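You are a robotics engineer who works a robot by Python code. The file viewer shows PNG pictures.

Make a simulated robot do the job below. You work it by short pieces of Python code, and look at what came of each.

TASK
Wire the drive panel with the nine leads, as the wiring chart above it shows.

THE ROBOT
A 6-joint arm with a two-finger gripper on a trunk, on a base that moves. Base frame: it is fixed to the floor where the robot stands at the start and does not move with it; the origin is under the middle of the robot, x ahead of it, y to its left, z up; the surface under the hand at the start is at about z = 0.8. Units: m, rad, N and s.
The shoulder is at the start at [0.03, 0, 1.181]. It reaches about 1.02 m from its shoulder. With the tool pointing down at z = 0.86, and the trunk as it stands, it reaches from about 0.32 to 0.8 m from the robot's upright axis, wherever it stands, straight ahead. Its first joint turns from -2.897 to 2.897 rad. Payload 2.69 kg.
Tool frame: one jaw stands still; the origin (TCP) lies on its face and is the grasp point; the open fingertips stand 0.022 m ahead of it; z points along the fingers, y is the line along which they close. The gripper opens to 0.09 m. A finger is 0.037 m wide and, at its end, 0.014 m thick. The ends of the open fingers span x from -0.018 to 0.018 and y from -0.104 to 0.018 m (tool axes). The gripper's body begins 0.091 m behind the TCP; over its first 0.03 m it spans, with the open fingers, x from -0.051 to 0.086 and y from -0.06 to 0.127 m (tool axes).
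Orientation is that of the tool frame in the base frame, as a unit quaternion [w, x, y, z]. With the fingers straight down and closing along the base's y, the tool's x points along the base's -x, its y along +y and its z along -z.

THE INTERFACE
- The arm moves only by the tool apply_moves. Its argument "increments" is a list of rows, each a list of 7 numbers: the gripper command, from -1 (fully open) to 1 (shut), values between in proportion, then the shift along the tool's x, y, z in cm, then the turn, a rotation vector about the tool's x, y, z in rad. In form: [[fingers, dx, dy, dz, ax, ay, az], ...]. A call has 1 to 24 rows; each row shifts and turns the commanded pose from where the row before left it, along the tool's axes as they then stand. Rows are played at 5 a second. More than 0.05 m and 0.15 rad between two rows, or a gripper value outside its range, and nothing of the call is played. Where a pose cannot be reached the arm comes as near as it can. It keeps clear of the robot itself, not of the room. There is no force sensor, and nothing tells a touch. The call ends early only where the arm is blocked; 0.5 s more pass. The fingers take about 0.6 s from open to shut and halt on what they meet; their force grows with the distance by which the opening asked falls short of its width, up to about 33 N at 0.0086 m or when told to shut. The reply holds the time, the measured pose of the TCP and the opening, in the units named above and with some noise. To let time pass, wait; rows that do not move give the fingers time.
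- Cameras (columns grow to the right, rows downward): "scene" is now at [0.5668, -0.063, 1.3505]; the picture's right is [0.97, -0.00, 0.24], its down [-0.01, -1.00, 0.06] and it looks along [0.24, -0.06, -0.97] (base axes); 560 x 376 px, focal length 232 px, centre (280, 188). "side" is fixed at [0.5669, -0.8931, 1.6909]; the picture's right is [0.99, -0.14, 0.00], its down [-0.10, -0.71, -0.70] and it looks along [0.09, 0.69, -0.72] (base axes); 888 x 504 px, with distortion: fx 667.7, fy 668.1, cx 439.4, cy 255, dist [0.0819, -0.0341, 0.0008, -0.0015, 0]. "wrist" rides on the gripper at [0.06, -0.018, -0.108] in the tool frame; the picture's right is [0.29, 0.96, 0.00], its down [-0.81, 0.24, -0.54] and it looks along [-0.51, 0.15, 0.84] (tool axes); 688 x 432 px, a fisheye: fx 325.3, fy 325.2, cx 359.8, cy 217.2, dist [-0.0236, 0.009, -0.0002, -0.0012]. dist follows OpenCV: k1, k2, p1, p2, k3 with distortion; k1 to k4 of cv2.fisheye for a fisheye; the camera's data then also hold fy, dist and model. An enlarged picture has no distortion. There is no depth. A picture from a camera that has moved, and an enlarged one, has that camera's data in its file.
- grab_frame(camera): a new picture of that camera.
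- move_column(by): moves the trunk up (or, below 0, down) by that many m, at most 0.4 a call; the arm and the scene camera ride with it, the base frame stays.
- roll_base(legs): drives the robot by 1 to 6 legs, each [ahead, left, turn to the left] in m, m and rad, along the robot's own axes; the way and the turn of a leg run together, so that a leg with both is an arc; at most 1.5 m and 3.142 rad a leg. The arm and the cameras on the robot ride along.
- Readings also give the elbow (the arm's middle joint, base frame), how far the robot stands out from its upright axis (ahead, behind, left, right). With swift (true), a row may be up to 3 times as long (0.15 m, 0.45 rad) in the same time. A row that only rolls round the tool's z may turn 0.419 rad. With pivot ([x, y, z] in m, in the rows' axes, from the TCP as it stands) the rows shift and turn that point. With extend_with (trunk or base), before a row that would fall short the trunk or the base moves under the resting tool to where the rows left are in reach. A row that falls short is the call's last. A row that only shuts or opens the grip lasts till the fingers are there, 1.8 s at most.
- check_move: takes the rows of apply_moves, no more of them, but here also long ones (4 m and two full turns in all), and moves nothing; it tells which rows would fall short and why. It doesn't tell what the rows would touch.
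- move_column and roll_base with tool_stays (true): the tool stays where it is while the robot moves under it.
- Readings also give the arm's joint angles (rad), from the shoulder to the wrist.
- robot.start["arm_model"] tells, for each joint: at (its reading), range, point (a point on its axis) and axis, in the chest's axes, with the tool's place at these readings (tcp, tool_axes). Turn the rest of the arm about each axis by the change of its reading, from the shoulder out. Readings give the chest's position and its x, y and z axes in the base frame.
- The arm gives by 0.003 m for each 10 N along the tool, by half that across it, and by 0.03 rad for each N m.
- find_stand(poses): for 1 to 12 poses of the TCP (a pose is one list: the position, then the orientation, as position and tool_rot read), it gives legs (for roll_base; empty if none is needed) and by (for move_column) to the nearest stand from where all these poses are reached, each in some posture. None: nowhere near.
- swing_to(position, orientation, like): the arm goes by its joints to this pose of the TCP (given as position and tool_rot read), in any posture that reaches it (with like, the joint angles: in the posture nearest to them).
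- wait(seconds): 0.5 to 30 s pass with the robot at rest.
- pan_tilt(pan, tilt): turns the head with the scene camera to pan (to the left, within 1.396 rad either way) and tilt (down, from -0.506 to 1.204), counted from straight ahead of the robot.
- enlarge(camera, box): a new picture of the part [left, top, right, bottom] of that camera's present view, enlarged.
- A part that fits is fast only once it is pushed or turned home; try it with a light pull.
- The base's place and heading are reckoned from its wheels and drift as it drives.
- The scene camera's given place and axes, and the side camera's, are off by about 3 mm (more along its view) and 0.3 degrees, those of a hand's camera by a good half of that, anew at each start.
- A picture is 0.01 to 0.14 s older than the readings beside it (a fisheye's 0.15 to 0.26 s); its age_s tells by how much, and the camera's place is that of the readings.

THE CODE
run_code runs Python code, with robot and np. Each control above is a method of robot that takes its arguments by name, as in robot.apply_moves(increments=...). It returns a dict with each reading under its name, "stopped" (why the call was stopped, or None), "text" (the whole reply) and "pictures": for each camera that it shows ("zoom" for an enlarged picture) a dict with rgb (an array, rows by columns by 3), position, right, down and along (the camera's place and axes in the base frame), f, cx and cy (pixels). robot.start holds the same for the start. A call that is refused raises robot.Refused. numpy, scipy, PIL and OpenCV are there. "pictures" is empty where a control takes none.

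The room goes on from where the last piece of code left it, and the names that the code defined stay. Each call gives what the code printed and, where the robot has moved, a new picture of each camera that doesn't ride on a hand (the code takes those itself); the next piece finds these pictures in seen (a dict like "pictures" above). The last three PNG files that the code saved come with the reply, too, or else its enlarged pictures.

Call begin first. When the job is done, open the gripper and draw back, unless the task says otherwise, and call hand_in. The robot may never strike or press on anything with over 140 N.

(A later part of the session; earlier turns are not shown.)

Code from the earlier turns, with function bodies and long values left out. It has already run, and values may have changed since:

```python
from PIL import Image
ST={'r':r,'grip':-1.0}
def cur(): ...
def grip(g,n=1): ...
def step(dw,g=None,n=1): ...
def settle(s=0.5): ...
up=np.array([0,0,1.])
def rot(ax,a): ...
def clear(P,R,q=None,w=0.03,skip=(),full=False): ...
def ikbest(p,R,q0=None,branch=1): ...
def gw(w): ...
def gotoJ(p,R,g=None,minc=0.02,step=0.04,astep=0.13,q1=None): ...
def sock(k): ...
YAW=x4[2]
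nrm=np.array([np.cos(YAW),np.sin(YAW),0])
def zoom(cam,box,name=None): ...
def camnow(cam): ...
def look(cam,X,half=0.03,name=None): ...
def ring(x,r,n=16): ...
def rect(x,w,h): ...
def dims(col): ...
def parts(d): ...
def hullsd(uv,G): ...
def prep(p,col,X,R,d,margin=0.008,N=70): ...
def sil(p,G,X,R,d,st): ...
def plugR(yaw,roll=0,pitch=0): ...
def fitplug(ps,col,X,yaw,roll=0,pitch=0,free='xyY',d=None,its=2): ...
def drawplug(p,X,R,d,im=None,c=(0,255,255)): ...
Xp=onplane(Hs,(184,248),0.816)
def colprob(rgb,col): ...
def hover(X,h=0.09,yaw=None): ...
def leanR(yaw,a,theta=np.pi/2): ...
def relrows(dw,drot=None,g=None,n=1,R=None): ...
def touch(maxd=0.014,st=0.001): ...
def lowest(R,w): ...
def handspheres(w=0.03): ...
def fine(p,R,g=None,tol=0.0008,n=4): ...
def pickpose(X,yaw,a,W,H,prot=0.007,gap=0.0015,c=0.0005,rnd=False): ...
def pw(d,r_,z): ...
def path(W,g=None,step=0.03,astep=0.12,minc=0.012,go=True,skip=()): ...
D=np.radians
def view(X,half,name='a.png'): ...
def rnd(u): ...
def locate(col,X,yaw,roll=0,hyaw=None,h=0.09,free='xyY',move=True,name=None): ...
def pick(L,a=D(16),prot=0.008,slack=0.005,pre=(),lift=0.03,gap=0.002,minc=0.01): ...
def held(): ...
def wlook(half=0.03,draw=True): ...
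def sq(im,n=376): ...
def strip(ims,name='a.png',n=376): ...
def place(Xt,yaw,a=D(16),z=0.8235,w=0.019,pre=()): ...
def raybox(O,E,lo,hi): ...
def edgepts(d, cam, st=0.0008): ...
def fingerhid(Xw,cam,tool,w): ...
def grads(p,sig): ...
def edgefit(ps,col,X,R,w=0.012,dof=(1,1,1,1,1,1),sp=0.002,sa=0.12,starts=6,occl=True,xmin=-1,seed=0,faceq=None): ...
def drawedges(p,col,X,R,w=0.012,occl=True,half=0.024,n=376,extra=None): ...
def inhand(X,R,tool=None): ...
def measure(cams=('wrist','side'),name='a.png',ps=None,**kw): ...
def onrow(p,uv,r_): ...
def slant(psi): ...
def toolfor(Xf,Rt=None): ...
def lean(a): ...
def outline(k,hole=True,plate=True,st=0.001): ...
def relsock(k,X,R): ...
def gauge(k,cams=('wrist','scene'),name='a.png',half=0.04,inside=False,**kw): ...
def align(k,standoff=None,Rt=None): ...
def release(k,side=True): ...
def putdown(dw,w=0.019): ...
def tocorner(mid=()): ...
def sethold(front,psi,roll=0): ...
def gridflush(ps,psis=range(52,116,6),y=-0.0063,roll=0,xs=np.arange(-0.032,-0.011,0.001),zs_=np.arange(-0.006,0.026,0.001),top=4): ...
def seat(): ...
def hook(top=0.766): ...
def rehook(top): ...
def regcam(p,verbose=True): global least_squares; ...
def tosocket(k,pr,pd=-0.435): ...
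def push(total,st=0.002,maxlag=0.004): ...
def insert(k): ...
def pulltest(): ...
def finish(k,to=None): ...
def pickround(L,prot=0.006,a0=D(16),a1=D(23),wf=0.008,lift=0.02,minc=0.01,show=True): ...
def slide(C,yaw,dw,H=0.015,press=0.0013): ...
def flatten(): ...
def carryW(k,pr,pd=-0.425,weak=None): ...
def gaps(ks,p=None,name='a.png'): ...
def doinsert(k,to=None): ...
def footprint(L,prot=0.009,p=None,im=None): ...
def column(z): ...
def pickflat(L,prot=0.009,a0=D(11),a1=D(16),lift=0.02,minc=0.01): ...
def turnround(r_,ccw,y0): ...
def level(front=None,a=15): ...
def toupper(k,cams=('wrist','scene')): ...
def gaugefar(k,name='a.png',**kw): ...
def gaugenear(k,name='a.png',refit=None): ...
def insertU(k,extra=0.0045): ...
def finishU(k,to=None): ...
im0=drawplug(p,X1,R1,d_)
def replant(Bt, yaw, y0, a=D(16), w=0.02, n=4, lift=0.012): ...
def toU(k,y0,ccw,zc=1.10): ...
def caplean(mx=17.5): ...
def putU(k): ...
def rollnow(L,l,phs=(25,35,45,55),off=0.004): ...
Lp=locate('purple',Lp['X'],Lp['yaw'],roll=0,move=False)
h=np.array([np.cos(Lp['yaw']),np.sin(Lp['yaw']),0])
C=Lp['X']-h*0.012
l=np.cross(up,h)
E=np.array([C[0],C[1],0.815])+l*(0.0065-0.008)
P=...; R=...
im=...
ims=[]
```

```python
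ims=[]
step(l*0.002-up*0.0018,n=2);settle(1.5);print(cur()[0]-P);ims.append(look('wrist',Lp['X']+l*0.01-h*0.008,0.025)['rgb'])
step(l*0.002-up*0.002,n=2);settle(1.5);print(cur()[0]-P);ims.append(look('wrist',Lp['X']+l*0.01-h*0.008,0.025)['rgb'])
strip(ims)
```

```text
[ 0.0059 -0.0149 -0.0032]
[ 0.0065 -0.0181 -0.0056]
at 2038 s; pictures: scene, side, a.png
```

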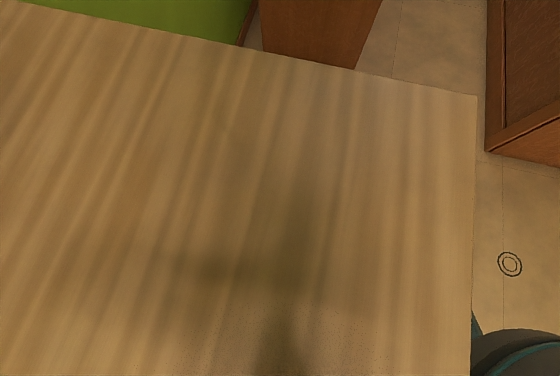

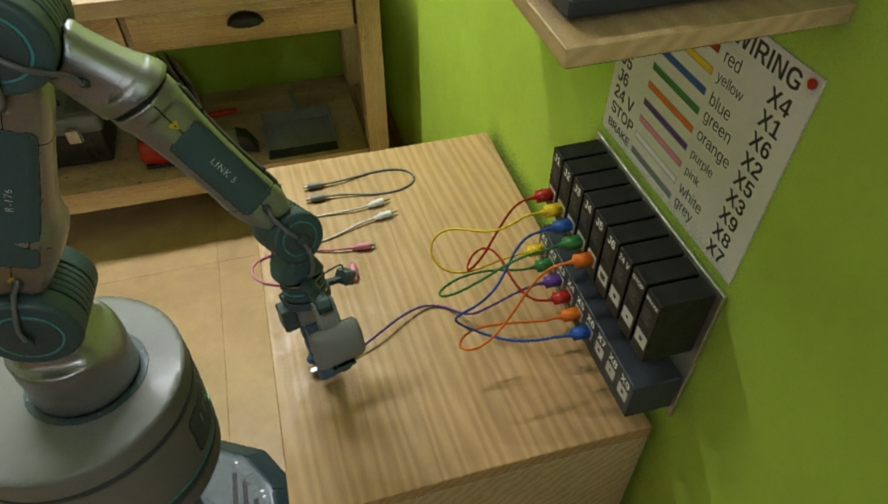

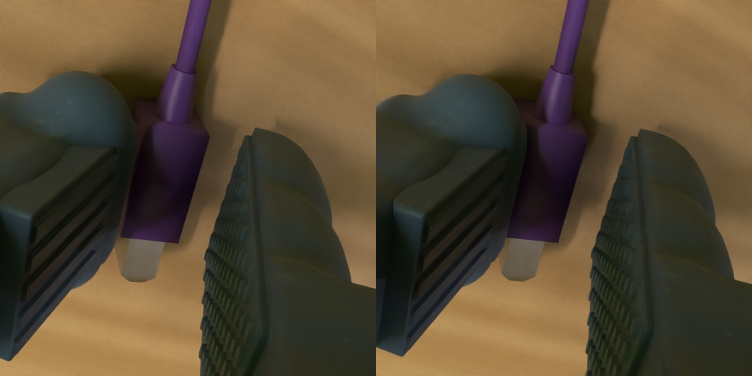

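```python
step(-R[:,2]*0.012);step([0,0,0.03],n=2)
Lp=locate('purple',Lp['X'],Lp['yaw'],roll=0,hyaw=YAW)
P,R=pickpose(Lp['X'],Lp['yaw'],D(16),0.013,0.015,-0.004);print(ikbest(P,R),ikbest(P-R[:,2]*0.02+[0,0,0.05],R))
p=view(pw(-0.22,0.07,0.85),0.16,'b.png');Image.fromarray(Lp['im']).save('a.png')
```

```text
purple {'x': 0.4622, 'y': -0.2643, 'z': 0.8075, 'Y': 3.5398, 'r': 0.0, 'p': 0.0, 'rms': 0.0816} [-0.3989  0.0669  0.8075]
[ 0.0731  0.247   0.      2.4233 -0.6313  0.4565 -2.9107] None
at 2046 s; pictures: scene, side, b.png, a.png
```

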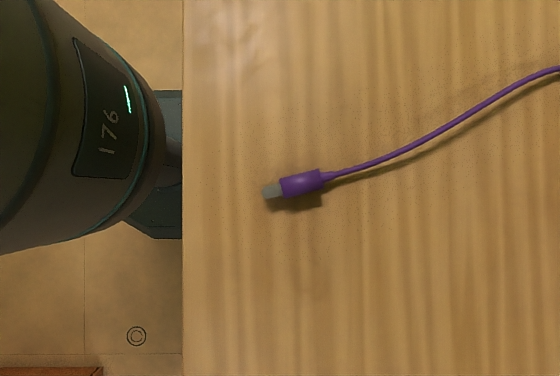

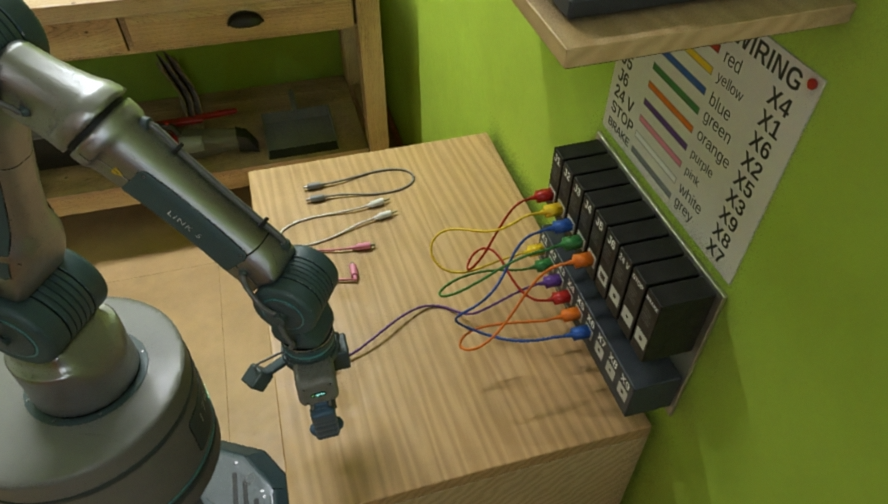

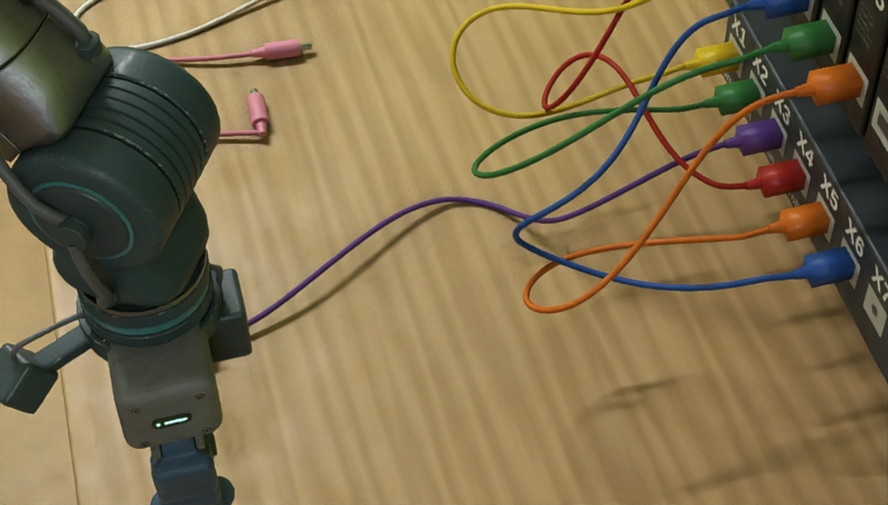

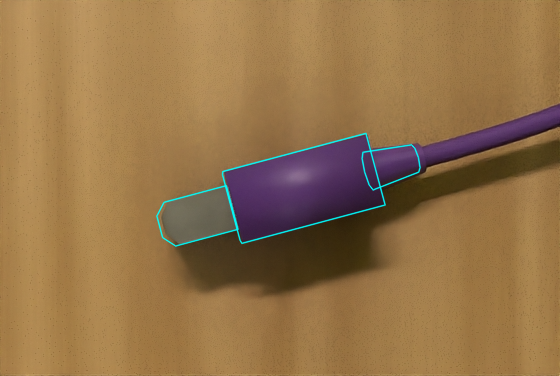

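```python
L2=dict(Lp);h=np.array([np.cos(Lp['yaw']),np.sin(Lp['yaw']),0]);L2['yaw']=Lp['yaw']-0.10;h2=np.array([np.cos(L2['yaw']),np.sin(L2['yaw']),0]);L2['X']=Lp['X']-h*0.013+h2*0.013
pick(L2,a=D(16),prot=-0.004,slack=0.007,lift=0.012,gap=0.003)
im0=wlook(0.03)[1]
Bt=pw(-0.400,0.085,0.8065);print('tether',np.linalg.norm(Bt-(sock('X3')-nrm*0.035)))
yp=YAW+np.pi-0.05
Xp,im=replant(Bt,yp,L2['yaw'],w=0.019);settle(2)
p=look('wrist',Xp,0.04);strip([im0,im,p['rgb']]);p=view(pw(-0.22,0.07,0.85),0.16,'b.png')
```

```text
Traceback (most recent call last):
  File "code161", line 2, in <module>
    pick(L2,a=D(16),prot=-0.004,slack=0.007,lift=0.012,gap=0.003)
    ~~~~^^^^^^^^^^^^^^^^^^^^^^^^^^^^^^^^^^^^^^^^^^^^^^^^^^^^^^^^^
  File "code45", line 22, in pick
    gotoJ(P-R[:,2]*0.02+[0,0,0.05],R,gw(w),minc=minc);fine(P-R[:,2]*0.018,R,n=3)
    ~~~~~^^^^^^^^^^^^^^^^^^^^^^^^^^^^^^^^^^^^^^^^^^^^
  File "code21", line 76, in gotoJ
    L=planJ(np.array(p,float),R,q1)
  File "code21", line 59, in planJ
    if q1 is None: raise Exception('no IK')
                   ^^^^^^^^^^^^^^^^^^^^^^^^
Exception: no IK
at 2046 s; pictures: none, as the robot has not moved
```

```python
for dy in(0.13,0.16,0.2):
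    L2['yaw']=Lp['yaw']-dy;h2=np.array([np.cos(L2['yaw']),np.sin(L2['yaw']),0]);L2['X']=Lp['X']-h*0.013+h2*0.013
    P,R=pickpose(L2['X'],L2['yaw'],D(16),0.013,0.015,-0.004,0.0035);q=ikbest(P-R[:,2]*0.02+[0,0,0.05],R);print(dy,q)
    if q is not None: break
pick(L2,a=D(16),prot=-0.004,slack=0.008,lift=0.012,gap=0.0035)
im0=wlook(0.03)[1]
Bt=pw(-0.400,0.085,0.8065);print('tether',np.linalg.norm(Bt-(sock('X3')-nrm*0.035)))
yp=YAW+np.pi-0.05
Xp,im=replant(Bt,yp,L2['yaw'],w=0.019);settle(2)
p=look('wrist',Xp,0.04);strip([im0,im,p['rgb']]);p=view(pw(-0.22,0.07,0.85),0.16,'b.png')
```

```text
0.13 [ 0.0579  0.0996  0.      2.3477 -0.4398  0.6888 -2.9928]
pick err [0.0002 0.0009 0.0004] dz 0.0007 opening 0.0124 0.0124 (('body', 'table'), 0.0931)
tether 0.37573027559673705
(array([ 0.0308,  0.1848,  0.    ,  2.4637, -0.5382,  0.5693, -2.666 ]), (('fixed', 'table'), 0.0129), np.float64(0.5383475698847588))
at 2071 s; pictures: scene, side, a.png, b.png
```

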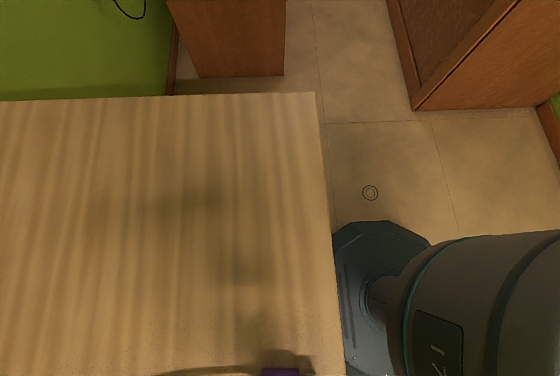

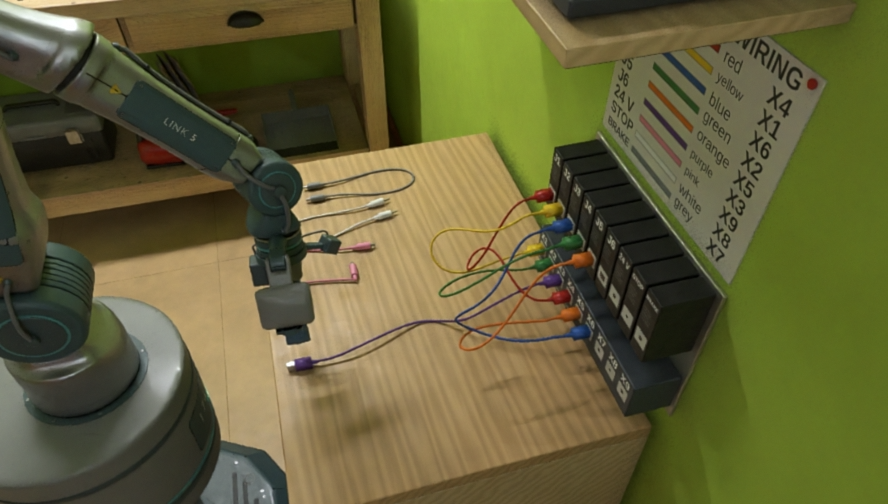

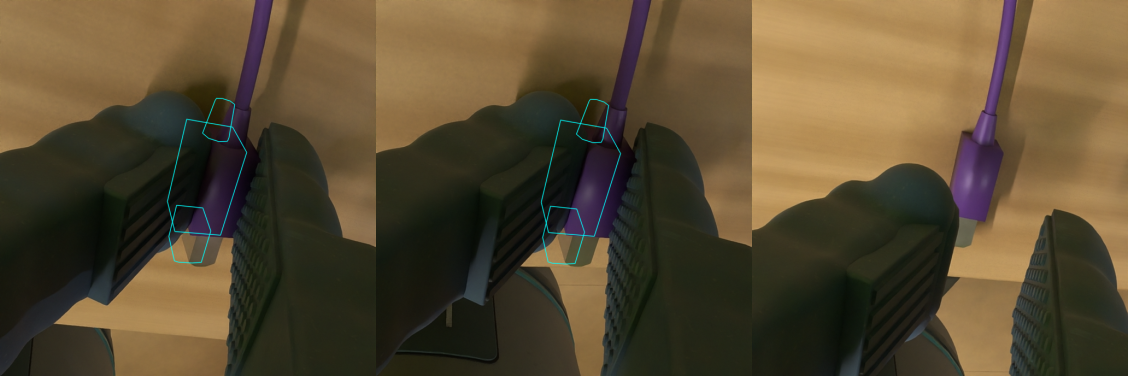

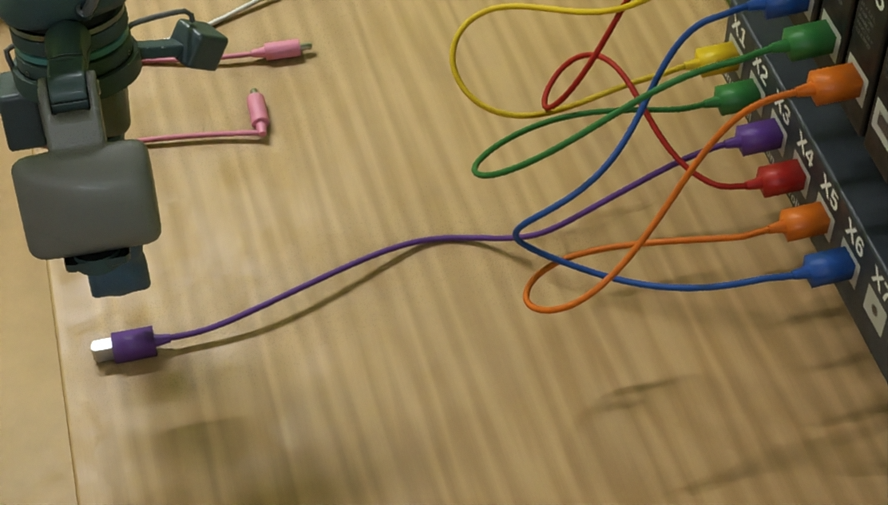

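```python
Lp=locate('purple',Xp,yp,roll=0,hyaw=YAW+np.pi/2)
h=np.array([np.cos(Lp['yaw']),np.sin(Lp['yaw']),0]);R=leanR(Lp['yaw']-np.pi,D(8));C=Lp['X']-h*0.012;l=np.cross(up,-h)
E=np.array([C[0],C[1],0.815])+l*(0.0065-0.0088);P=E-R[:,2]*0.022
gotoJ(P+[0,0,0.03],R,gw(0.035),minc=0.005);print(fine(P+[0,0,0.003],R,n=6,tol=0.0005))
def peek(o=0.006):
    print(np.round(((cur()[0]-P)@np.c_[l,up])*1000,1));return look('wrist',C+l*o,0.022)['rgb']
ims=[Lp['im']]
step([0,0,-0.0045],n=3);settle();ims.append(peek(0))
step(l*0.008+up*0.0006,n=4);settle();ims.append(peek())
step(l*0.004,n=3);settle();ims.append(peek());strip(ims,n=300)
```

```text
purple {'x': 0.4247, 'y': -0.2517, 'z': 0.8075, 'Y': 3.2257, 'r': 0.0, 'p': 0.0, 'rms': 0.1035} [-0.4343  0.0845  0.8075]
[0.0002 0.0001 0.0002]
[-0.   0.6]
[7.6 1. ]
[11.7  1.6]
at 2090 s; pictures: scene, side, a.png
```

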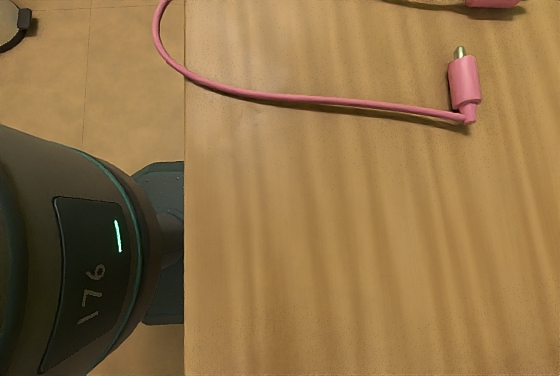

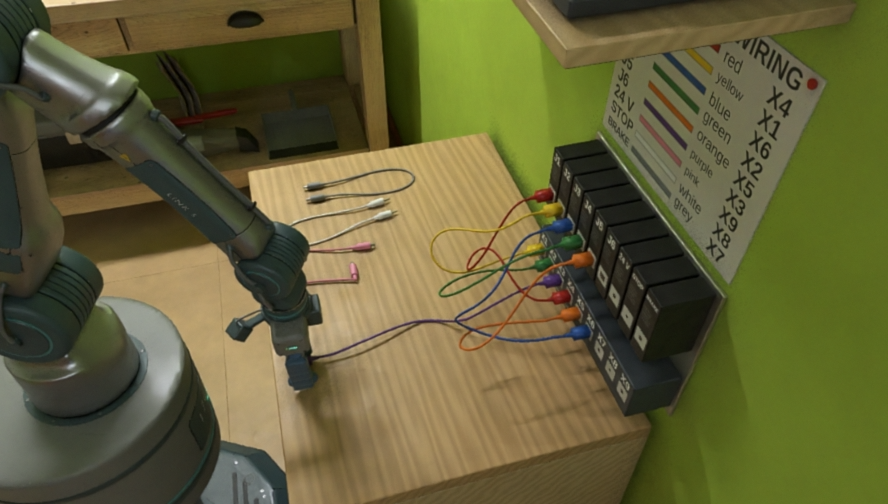

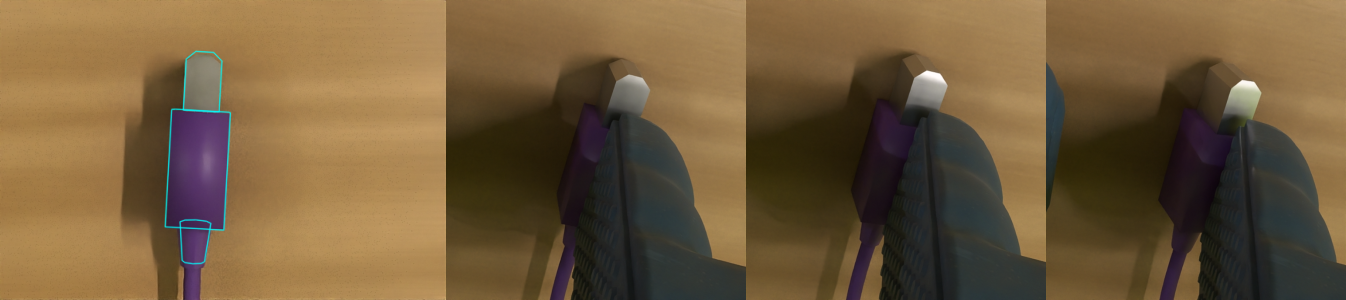

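```python
ims=[]
for s in(0.004,0.003,0.002):
    step(l*s,n=2);settle();ims.append(peek(0.012))
strip(ims)
```

```text
[16.6  0.7]
[20.4 -0.3]
[21.4 -2.1]
at 2094 s; pictures: scene, side, a.png
```

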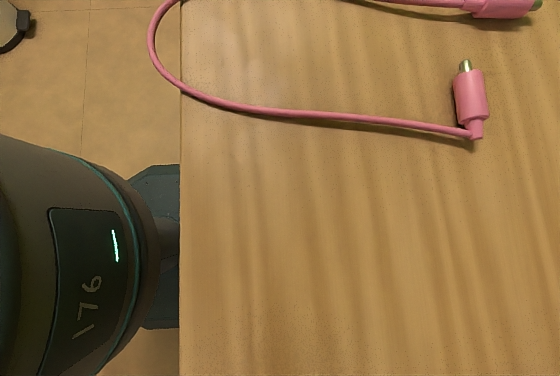

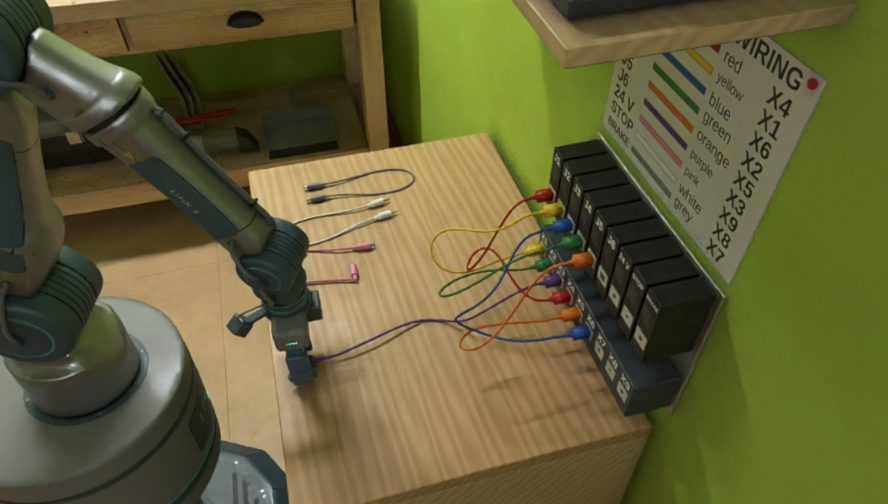

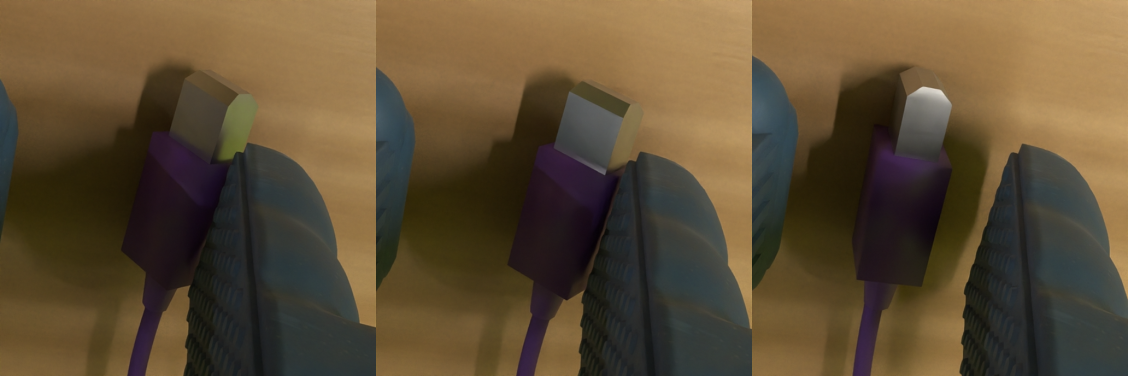

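```python
step([0,0,0.03],n=2)
Lp=locate('purple',Lp['X']+l*0.008,Lp['yaw'],roll=0,hyaw=YAW)
h=np.array([np.cos(Lp['yaw']),np.sin(Lp['yaw']),0]);R=leanR(Lp['yaw']-np.pi,D(8));C=Lp['X']-h*0.012;l=np.cross(up,-h)
E=np.array([C[0],C[1],0.815])+l*(0.0065-0.0088);P=E-R[:,2]*0.022
gotoJ(P+[0,0,0.03],R,gw(0.035),minc=0.005);print(fine(P+[0,0,0.003],R,n=6,tol=0.0005))
ims=[Lp['im']]
step([0,0,-0.004],n=3);settle();ims.append(peek(0))
step(l*0.008+up*0.0006,n=4);settle();ims.append(peek())
step(l*0.005,n=3);settle();ims.append(peek());strip(ims,n=300)
```

```text
purple {'x': 0.4278, 'y': -0.2496, 'z': 0.8075, 'Y': 3.2582, 'r': 0.0, 'p': 0.0, 'rms': 0.0857} [-0.4309  0.0861  0.8075]
[-0.0008  0.0001 -0.0015]
[ 0.5 -0.1]
[7.3 1.7]
[13.4  0.7]
at 2109 s; pictures: scene, side, a.png
```

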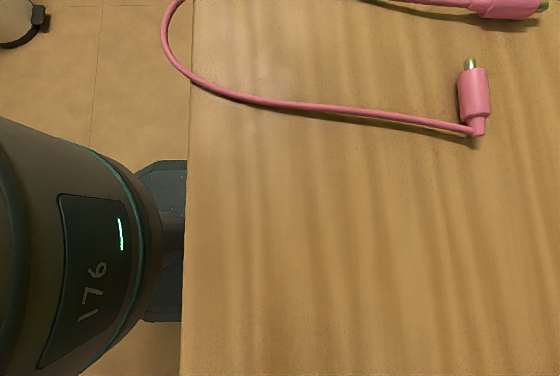

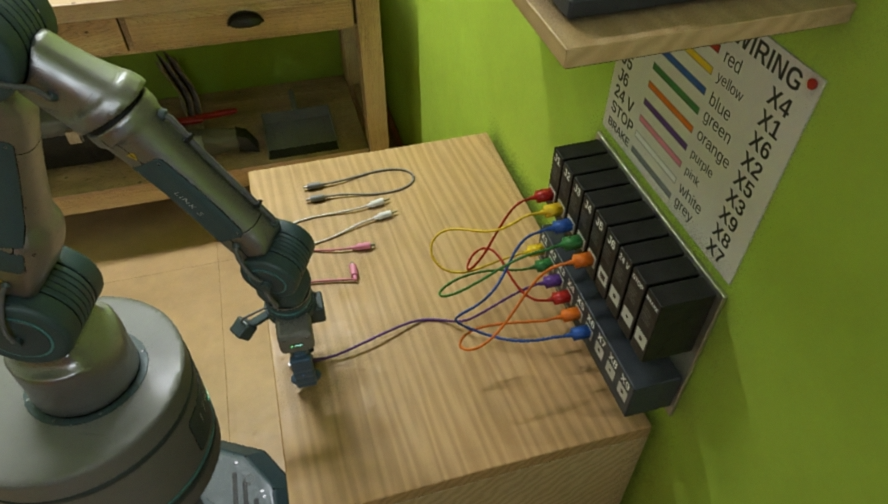

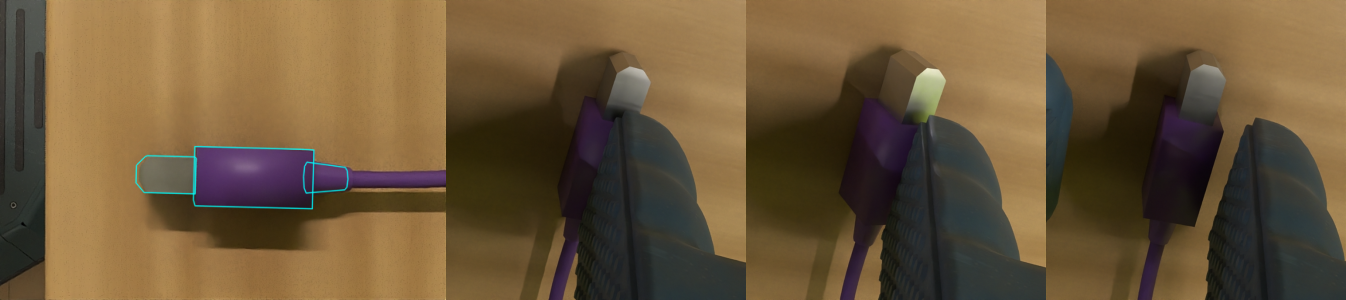

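```python
step([0,0,0.03],n=2)
Lp=locate('purple',Lp['X'],Lp['yaw'],roll=0,hyaw=YAW)
h=np.array([np.cos(Lp['yaw']),np.sin(Lp['yaw']),0]);l=np.cross(up,-h)
R=leanR(Lp['yaw']-np.pi-np.pi/2,D(0));print(R[:,1]@-h)
for w in(0.0,0.02,0.05,0.08): print(w,lowest(R,w),[ (n,round(s[2]+s[3],4)) for s,n in zip(*handspheres(w)) if n in('tip','heel')][::3])
C=Lp['X']-h*0.056;E=np.array([C[0],C[1],0.804])-l*0.004;P=E-R[:,2]*0.022
gotoJ(P+[0,0,0.035],R,gw(0.05),minc=0.005);print(fine(P+[0,0,0.010],R,n=4,tol=0.0008))
ims=[Lp['im']]
step([0,0,-0.012],n=6);settle(1);print(cur()[0]-P);ims.append(look('wrist',Lp['X']-h*0.025,0.04)['rgb']);ims.append(view(Lp['X']-h*0.02,0.03,None)['rgb']);strip(ims)
```

```text
purple {'x': 0.4286, 'y': -0.2494, 'z': 0.8075, 'Y': 3.2679, 'r': 0.0, 'p': 0.0, 'rms': 0.0837} [-0.4301  0.0863  0.8075]
1.0
0.0 (np.float64(-0.022), 'fixed') [('tip', np.float64(0.007)), ('heel', np.float64(0.0049))]
0.02 (np.float64(-0.022), 'fixed') [('tip', np.float64(0.0142)), ('heel', np.float64(0.0088))]
0.05 (np.float64(-0.022), 'fixed') [('tip', np.float64(0.0162)), ('heel', np.float64(0.006))]
0.08 (np.float64(-0.022), 'fixed') [('tip', np.float64(0.008)), ('heel', np.float64(-0.0067))]
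[-0.0003  0.0001  0.001 ]
[0.0001 0.0012 0.0054]
at 2122 s; pictures: scene, side, a.png
```

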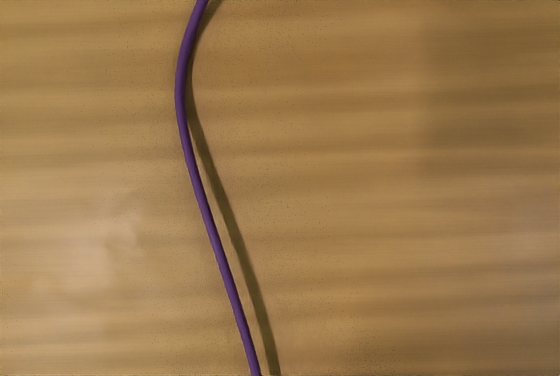

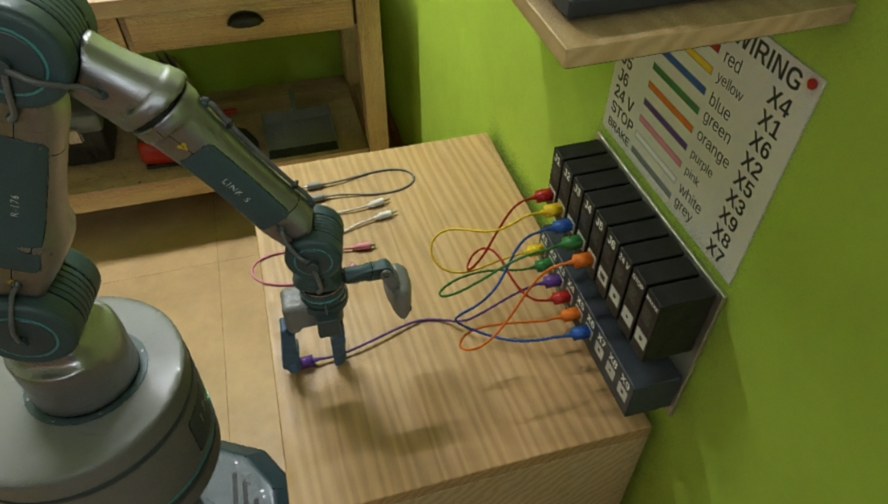

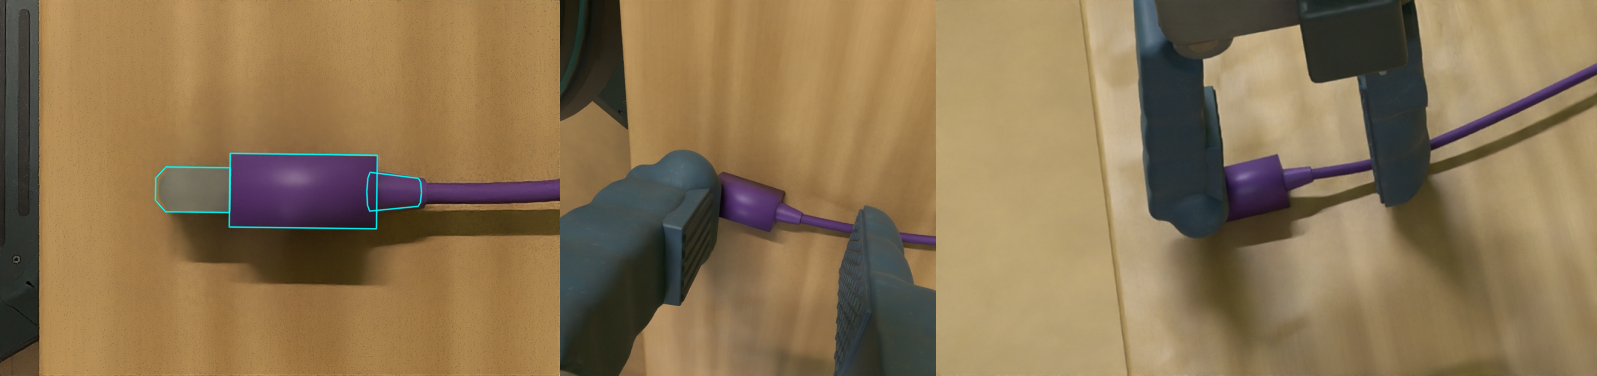

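```python
step([0,0,0.025],n=3);grip(gw(0.004),3);print(fine(P+[0,0,0.010],R,n=4,tol=0.0008))
ims=[]
step([0,0,-0.0115],n=6);settle(1);print(cur()[0]-P);ims.append(look('wrist',Lp['X']-h*0.02,0.035)['rgb'])
step(l*0.005,n=3);settle(1);print(cur()[0]-P);ims.append(look('wrist',Lp['X']-h*0.02,0.035)['rgb'])
step(l*0.004,n=3);settle(1);print(cur()[0]-P);ims.append(look('wrist',Lp['X']-h*0.02,0.035)['rgb'])
strip(ims);p=view(Lp['X']-h*0.02,0.03,'b.png')
```

```text
[ 0.0005 -0.0007  0.    ]
[ 0.0011 -0.001  -0.0009]
[ 0.0001  0.0043 -0.0008]
[ 0.0005  0.0081 -0.0003]
at 2139 s; pictures: scene, side, a.png, b.png
```

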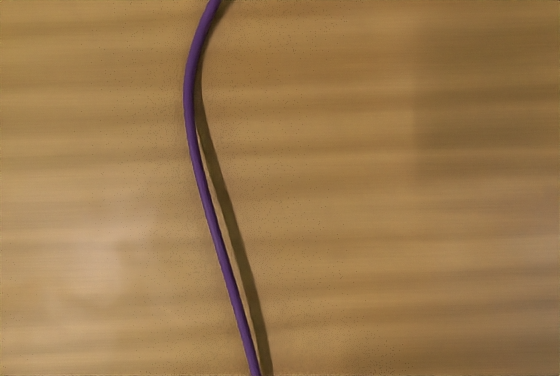

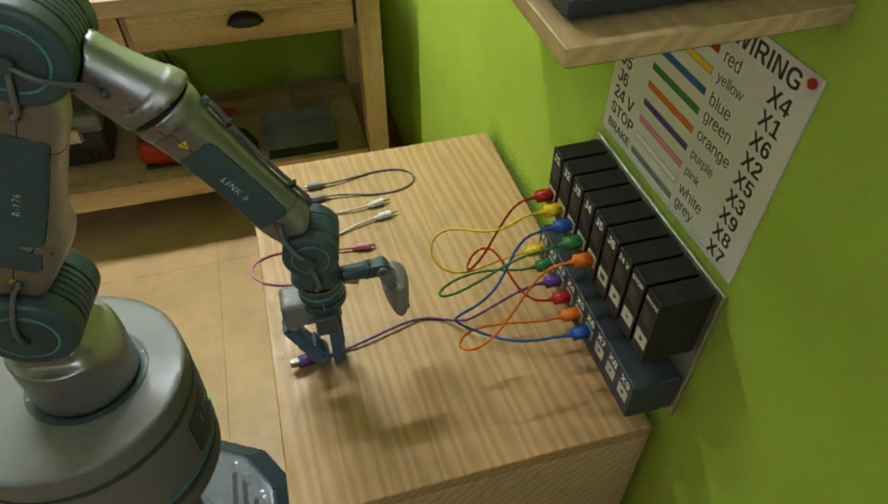

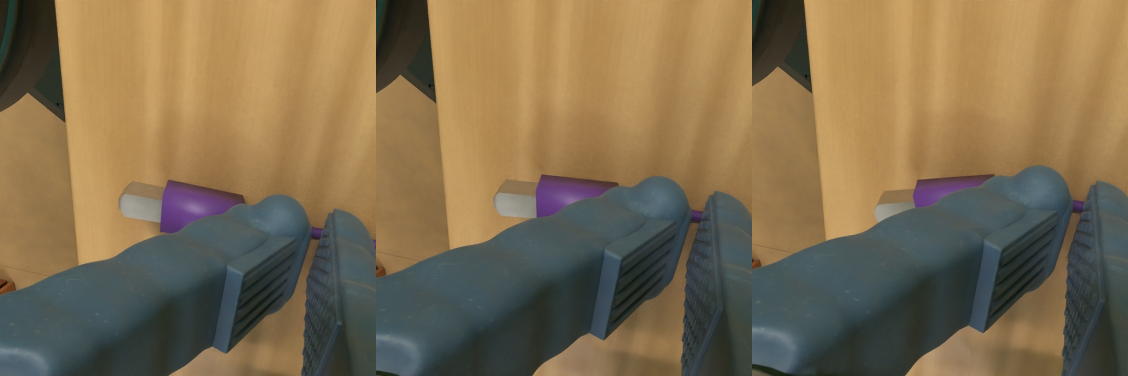

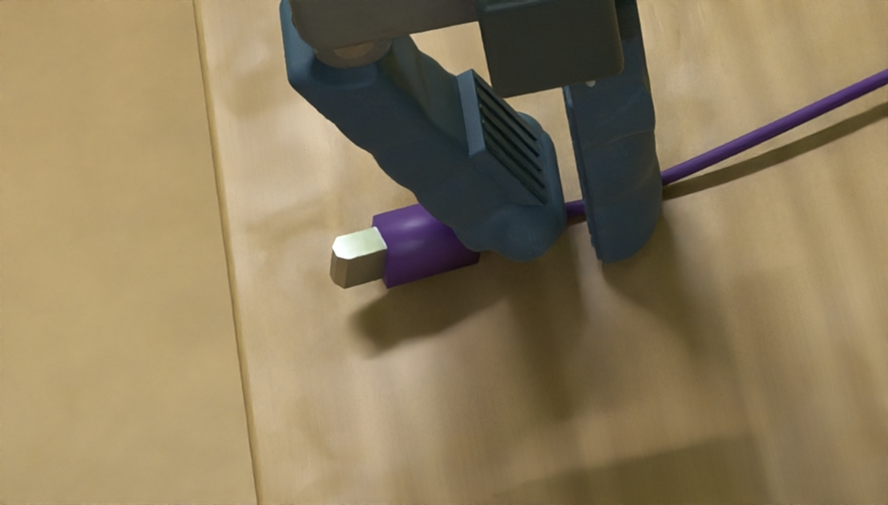

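```python
ims=[]
step([0,0,-0.002],n=2);settle(1);print(cur()[0]-P);ims.append(view(Lp['X']-h*0.015,0.02,None)['rgb'])
step(l*0.005,n=3);settle(1);print(cur()[0]-P);ims.append(view(Lp['X']-h*0.015,0.02,None)['rgb'])
step(l*0.005,n=3);settle(1);print(cur()[0]-P);ims.append(view(Lp['X']-h*0.015,0.02,None)['rgb'])
strip([i[100:400,280:700] for i in ims])
```

```text
[ 0.0006  0.0081 -0.0007]
[-0.0012  0.0122 -0.0005]
[-0.001   0.0175 -0.0018]
at 2144 s; pictures: scene, side, a.png
```

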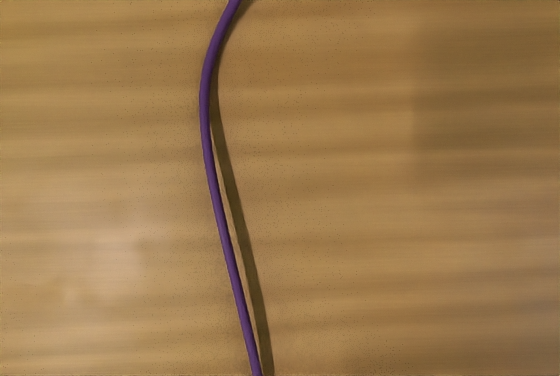

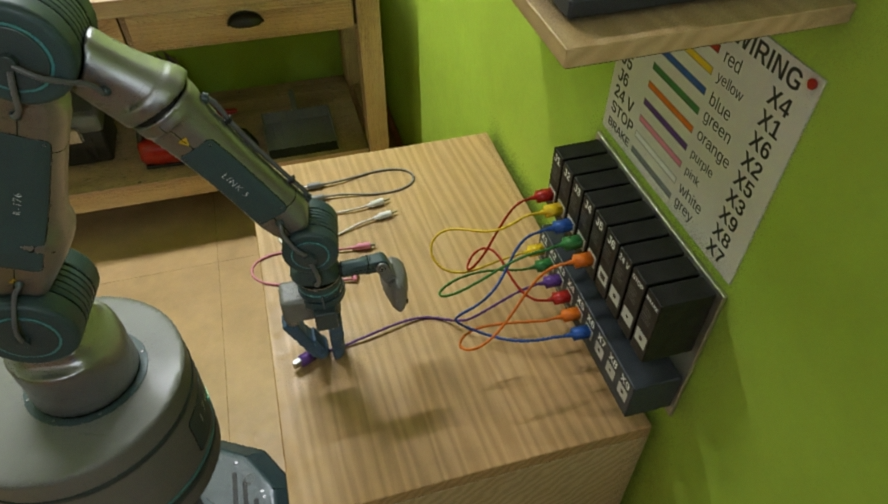

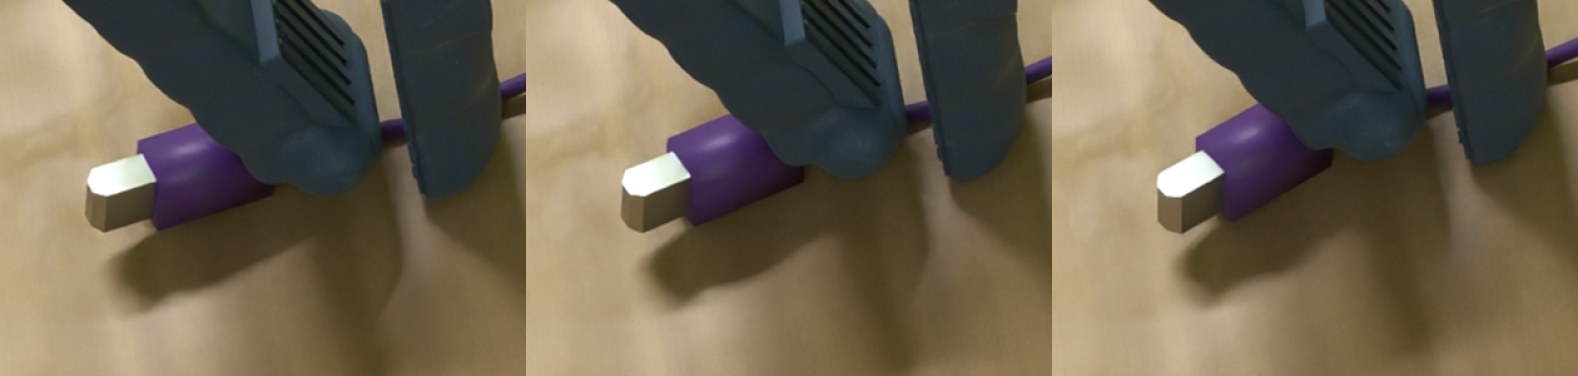

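```python
step([0,0,0.012],n=4);step([0,0,0.03],n=2);grip(0.5,2);settle(1)
Lp=locate('purple',Lp['X']+l*0.008,Lp['yaw']+0.15,roll=0,hyaw=YAW)
Image.fromarray(footprint(Lp,-0.004)).save('a.png')
h=np.array([np.cos(Lp['yaw']),np.sin(Lp['yaw']),0]);L2=dict(Lp)
for dy in(0,0.05,0.1,0.13,0.16,0.2,0.25):
    L2['yaw']=Lp['yaw']-dy;h2=np.array([np.cos(L2['yaw']),np.sin(L2['yaw']),0]);L2['X']=Lp['X']-h*0.013+h2*0.013
    P,R=pickpose(L2['X'],L2['yaw'],D(16),0.013,0.015,-0.004,0.0035);q=ikbest(P-R[:,2]*0.02+[0,0,0.05],R);print(dy,q)
    if q is not None: break
```

```text
purple {'x': 0.4342, 'y': -0.2489, 'z': 0.8075, 'Y': 3.8144, 'r': 0.0, 'p': 0.0, 'rms': 0.1275} [-0.4245  0.086   0.8075]
0 [ 0.0253 -0.0148  0.      2.4834 -0.4478  0.5677  2.9442]
at 2152 s; pictures: scene, side, a.png
```

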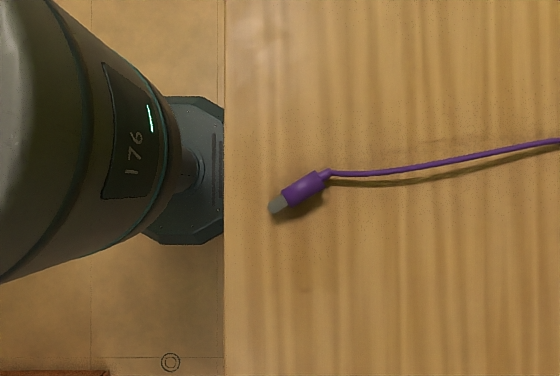

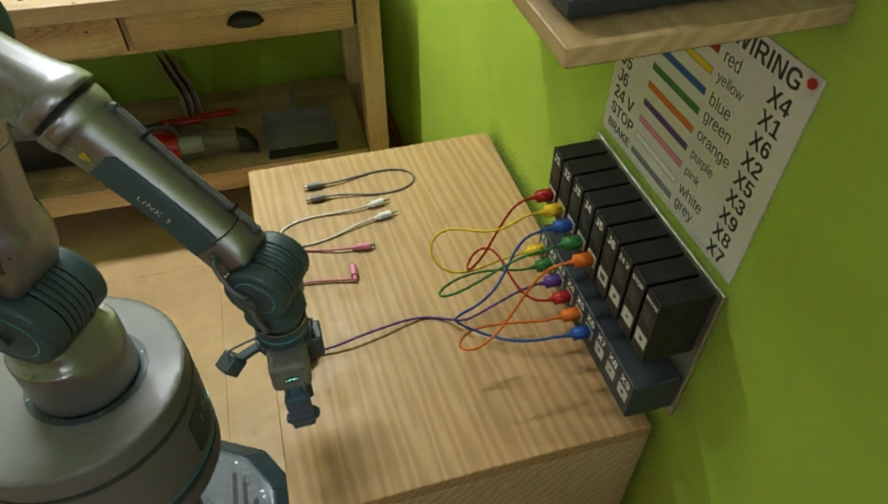

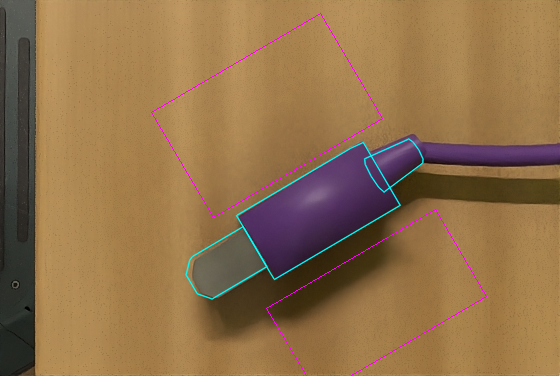

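```python
L2=dict(Lp);L2['X']=Lp['X']-h*0.026;L2['yaw']=Lp['yaw']-np.pi
pick(L2,a=D(16),prot=-0.003,slack=0.006,lift=0.015,gap=0.002)
ST['hold']['X']=ST['hold']['X']-ST['hold']['R'][:,0]*0.026;ST['hold']['R']=ST['hold']['R']@rot(up,np.pi)
ims=[wlook(0.03)[1]]
def atboot(d,r_,z,yaw,roll=0): return toolfor(pw(d,r_,z)+0.035*np.array([np.cos(yaw),np.sin(yaw),0]),plugR(yaw,roll))
y0=Lp['yaw']
W=[atboot(-0.36,0.03,0.83,y0+0.2,D(10)),atboot(-0.29,-0.06,0.83,YAW+1.5*np.pi,D(16)),atboot(-0.21,-0.115,0.83,YAW+1.75*np.pi,D(16)),atboot(-0.14,-0.105,0.83,YAW+2*np.pi,D(16))]
try: print(path(W,go=False))
except Exception as e: print(e)
strip(ims);print(ST['r']['joint angles'])
```

```text
pick err [0.0008 0.0017 0.0012] dz 0 opening 0.0127 0.0127 (('body', 'table'), 0.0924)
path fails near [[-0.1762 -0.1324  0.8416]] q [ 0.4534  0.7371  0.      1.4257 -0.0278  0.9787 -3.002 ] e 0.0101
[0.3, 0.26, 0.0, 2.33, 0.262, 0.777, -1.045]
at 2163 s; pictures: scene, side, a.png
```

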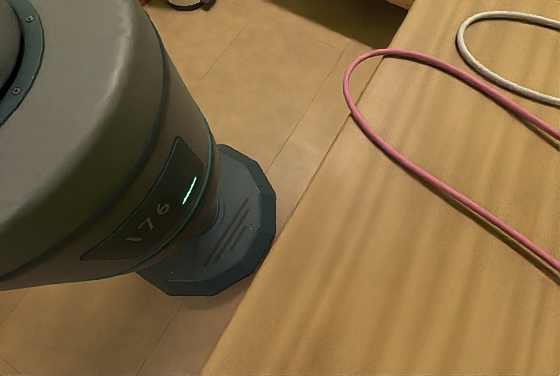

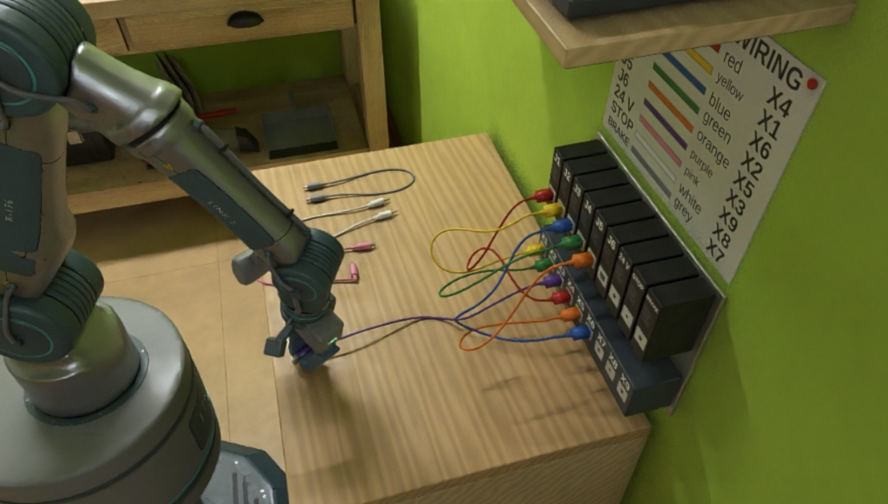

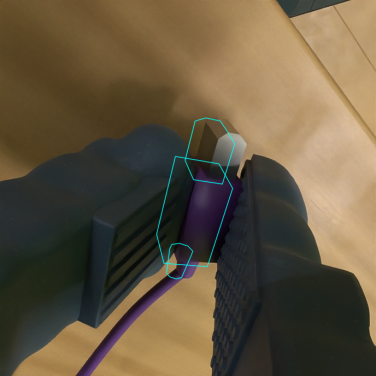

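```python
ye=YAW+2*np.pi-0.72
W=[atboot(-0.36,0.03,0.83,y0+0.2,D(10)),atboot(-0.29,-0.06,0.83,YAW+1.4*np.pi,D(16)),atboot(-0.21,-0.10,0.83,YAW+1.6*np.pi,D(16)),atboot(-0.135,-0.085,0.825,ye,D(16))]
print(path(W,go=False));path(W,step=0.01,astep=0.07,minc=0.005);settle(2)
for ro in(25,35,45):
    P,R=atboot(-0.135,-0.085,0.812,ye,D(ro));q=ikbest(P,R);print(ro,q,clear(P,R,q,0.014,full=True))
p=view(pw(-0.15,-0.02,0.85),0.13,'b.png');strip([wlook(0.04)[1]])
```

```text
(array([ 0.3999,  0.8349,  0.    ,  1.2514,  0.    ,  1.0559, -2.827 ]), (('fixed', 'table'), 0.0146), np.float64(0.7236317648885698))
25 [ 0.4553  0.82    0.      1.3298  0.1857  0.9582 -2.9869] [(('fixed', 'table'), -0.0027), (('tip', 'table'), 0.0126), (('heel', 'table'), 0.0193), (('mov', 'table'), 0.0288)]
35 None [(('fixed', 'table'), -0.0071), (('tip', 'table'), 0.0141), (('heel', 'table'), 0.0234), (('mov', 'table'), 0.0315), (('head', 'table'), 0.0487)]
45 [0.5772 0.825  0.     1.4164 0.6413 0.9318 2.8794] [(('fixed', 'table'), -0.0109), (('tip', 'table'), 0.0154), (('heel', 'table'), 0.0271), (('head', 'table'), 0.0319), (('mov', 'table'), 0.0332)]
at 2174 s; pictures: scene, side, b.png, a.png
```

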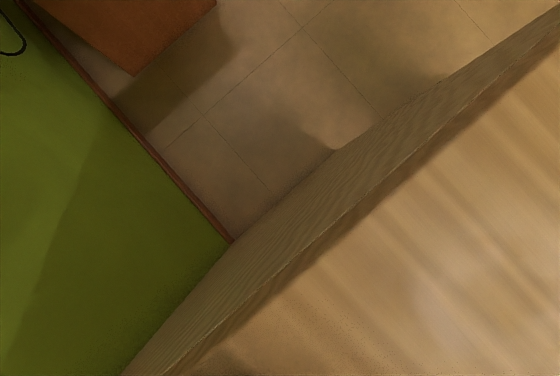

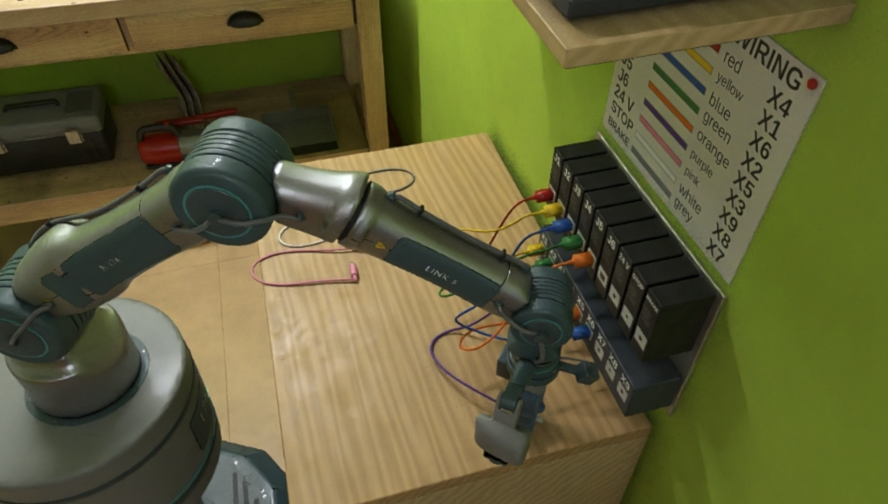

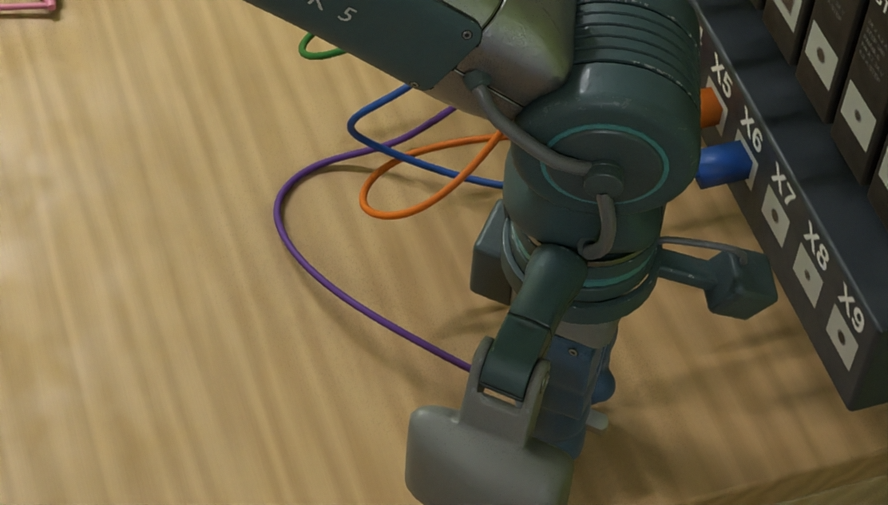

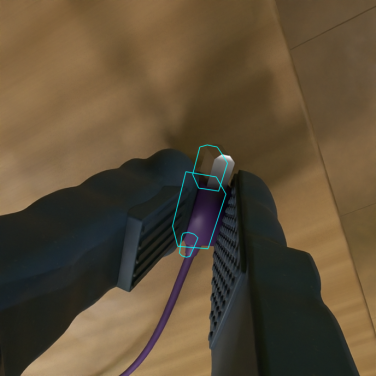

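```python
ye2=ye-0.3
W=[atboot(-0.11,-0.075,0.826,ye2,D(25)),atboot(-0.11,-0.075,0.824,ye2,D(40))]
print(path(W,go=False),clear(*W[-1],ikbest(*W[-1]),0.014,full=True));path(W,step=0.008,astep=0.06,minc=0.001);settle(2)
P,R=cur();z0=P[2]+lowest(R,0.014)[0];print(z0)
step([0,0,0.7975-z0],n=3);settle();print('lag',cur()[0][2]-P[2]-(0.7975-z0))
X,Rp=held();ims=[look('wrist',X,0.035)['rgb']]
grip(gw(0.024),2);settle(1);ims.append(look('wrist',X,0.035)['rgb'])
l=R[:,1]*[1,1,0];l/=np.linalg.norm(l)
step(l*0.008+up*0.002,n=4);settle(1.5);ims.append(look('wrist',X,0.035)['rgb']);strip(ims)
```

```text
(array([ 0.5078,  0.7625,  0.    ,  1.4706,  0.5362,  0.7696, -2.9991]), (('fixed', 'table'), 0.0029), np.float64(0.7696448090020498)) [(('fixed', 'table'), 0.0029), (('tip', 'table'), 0.0268), (('head', 'table'), 0.0367), (('heel', 'table'), 0.0373), (('mov', 'table'), 0.0445)]
0.803502713814721
lag 0.0008027138147210788
at 2185 s; pictures: scene, side, a.png
```

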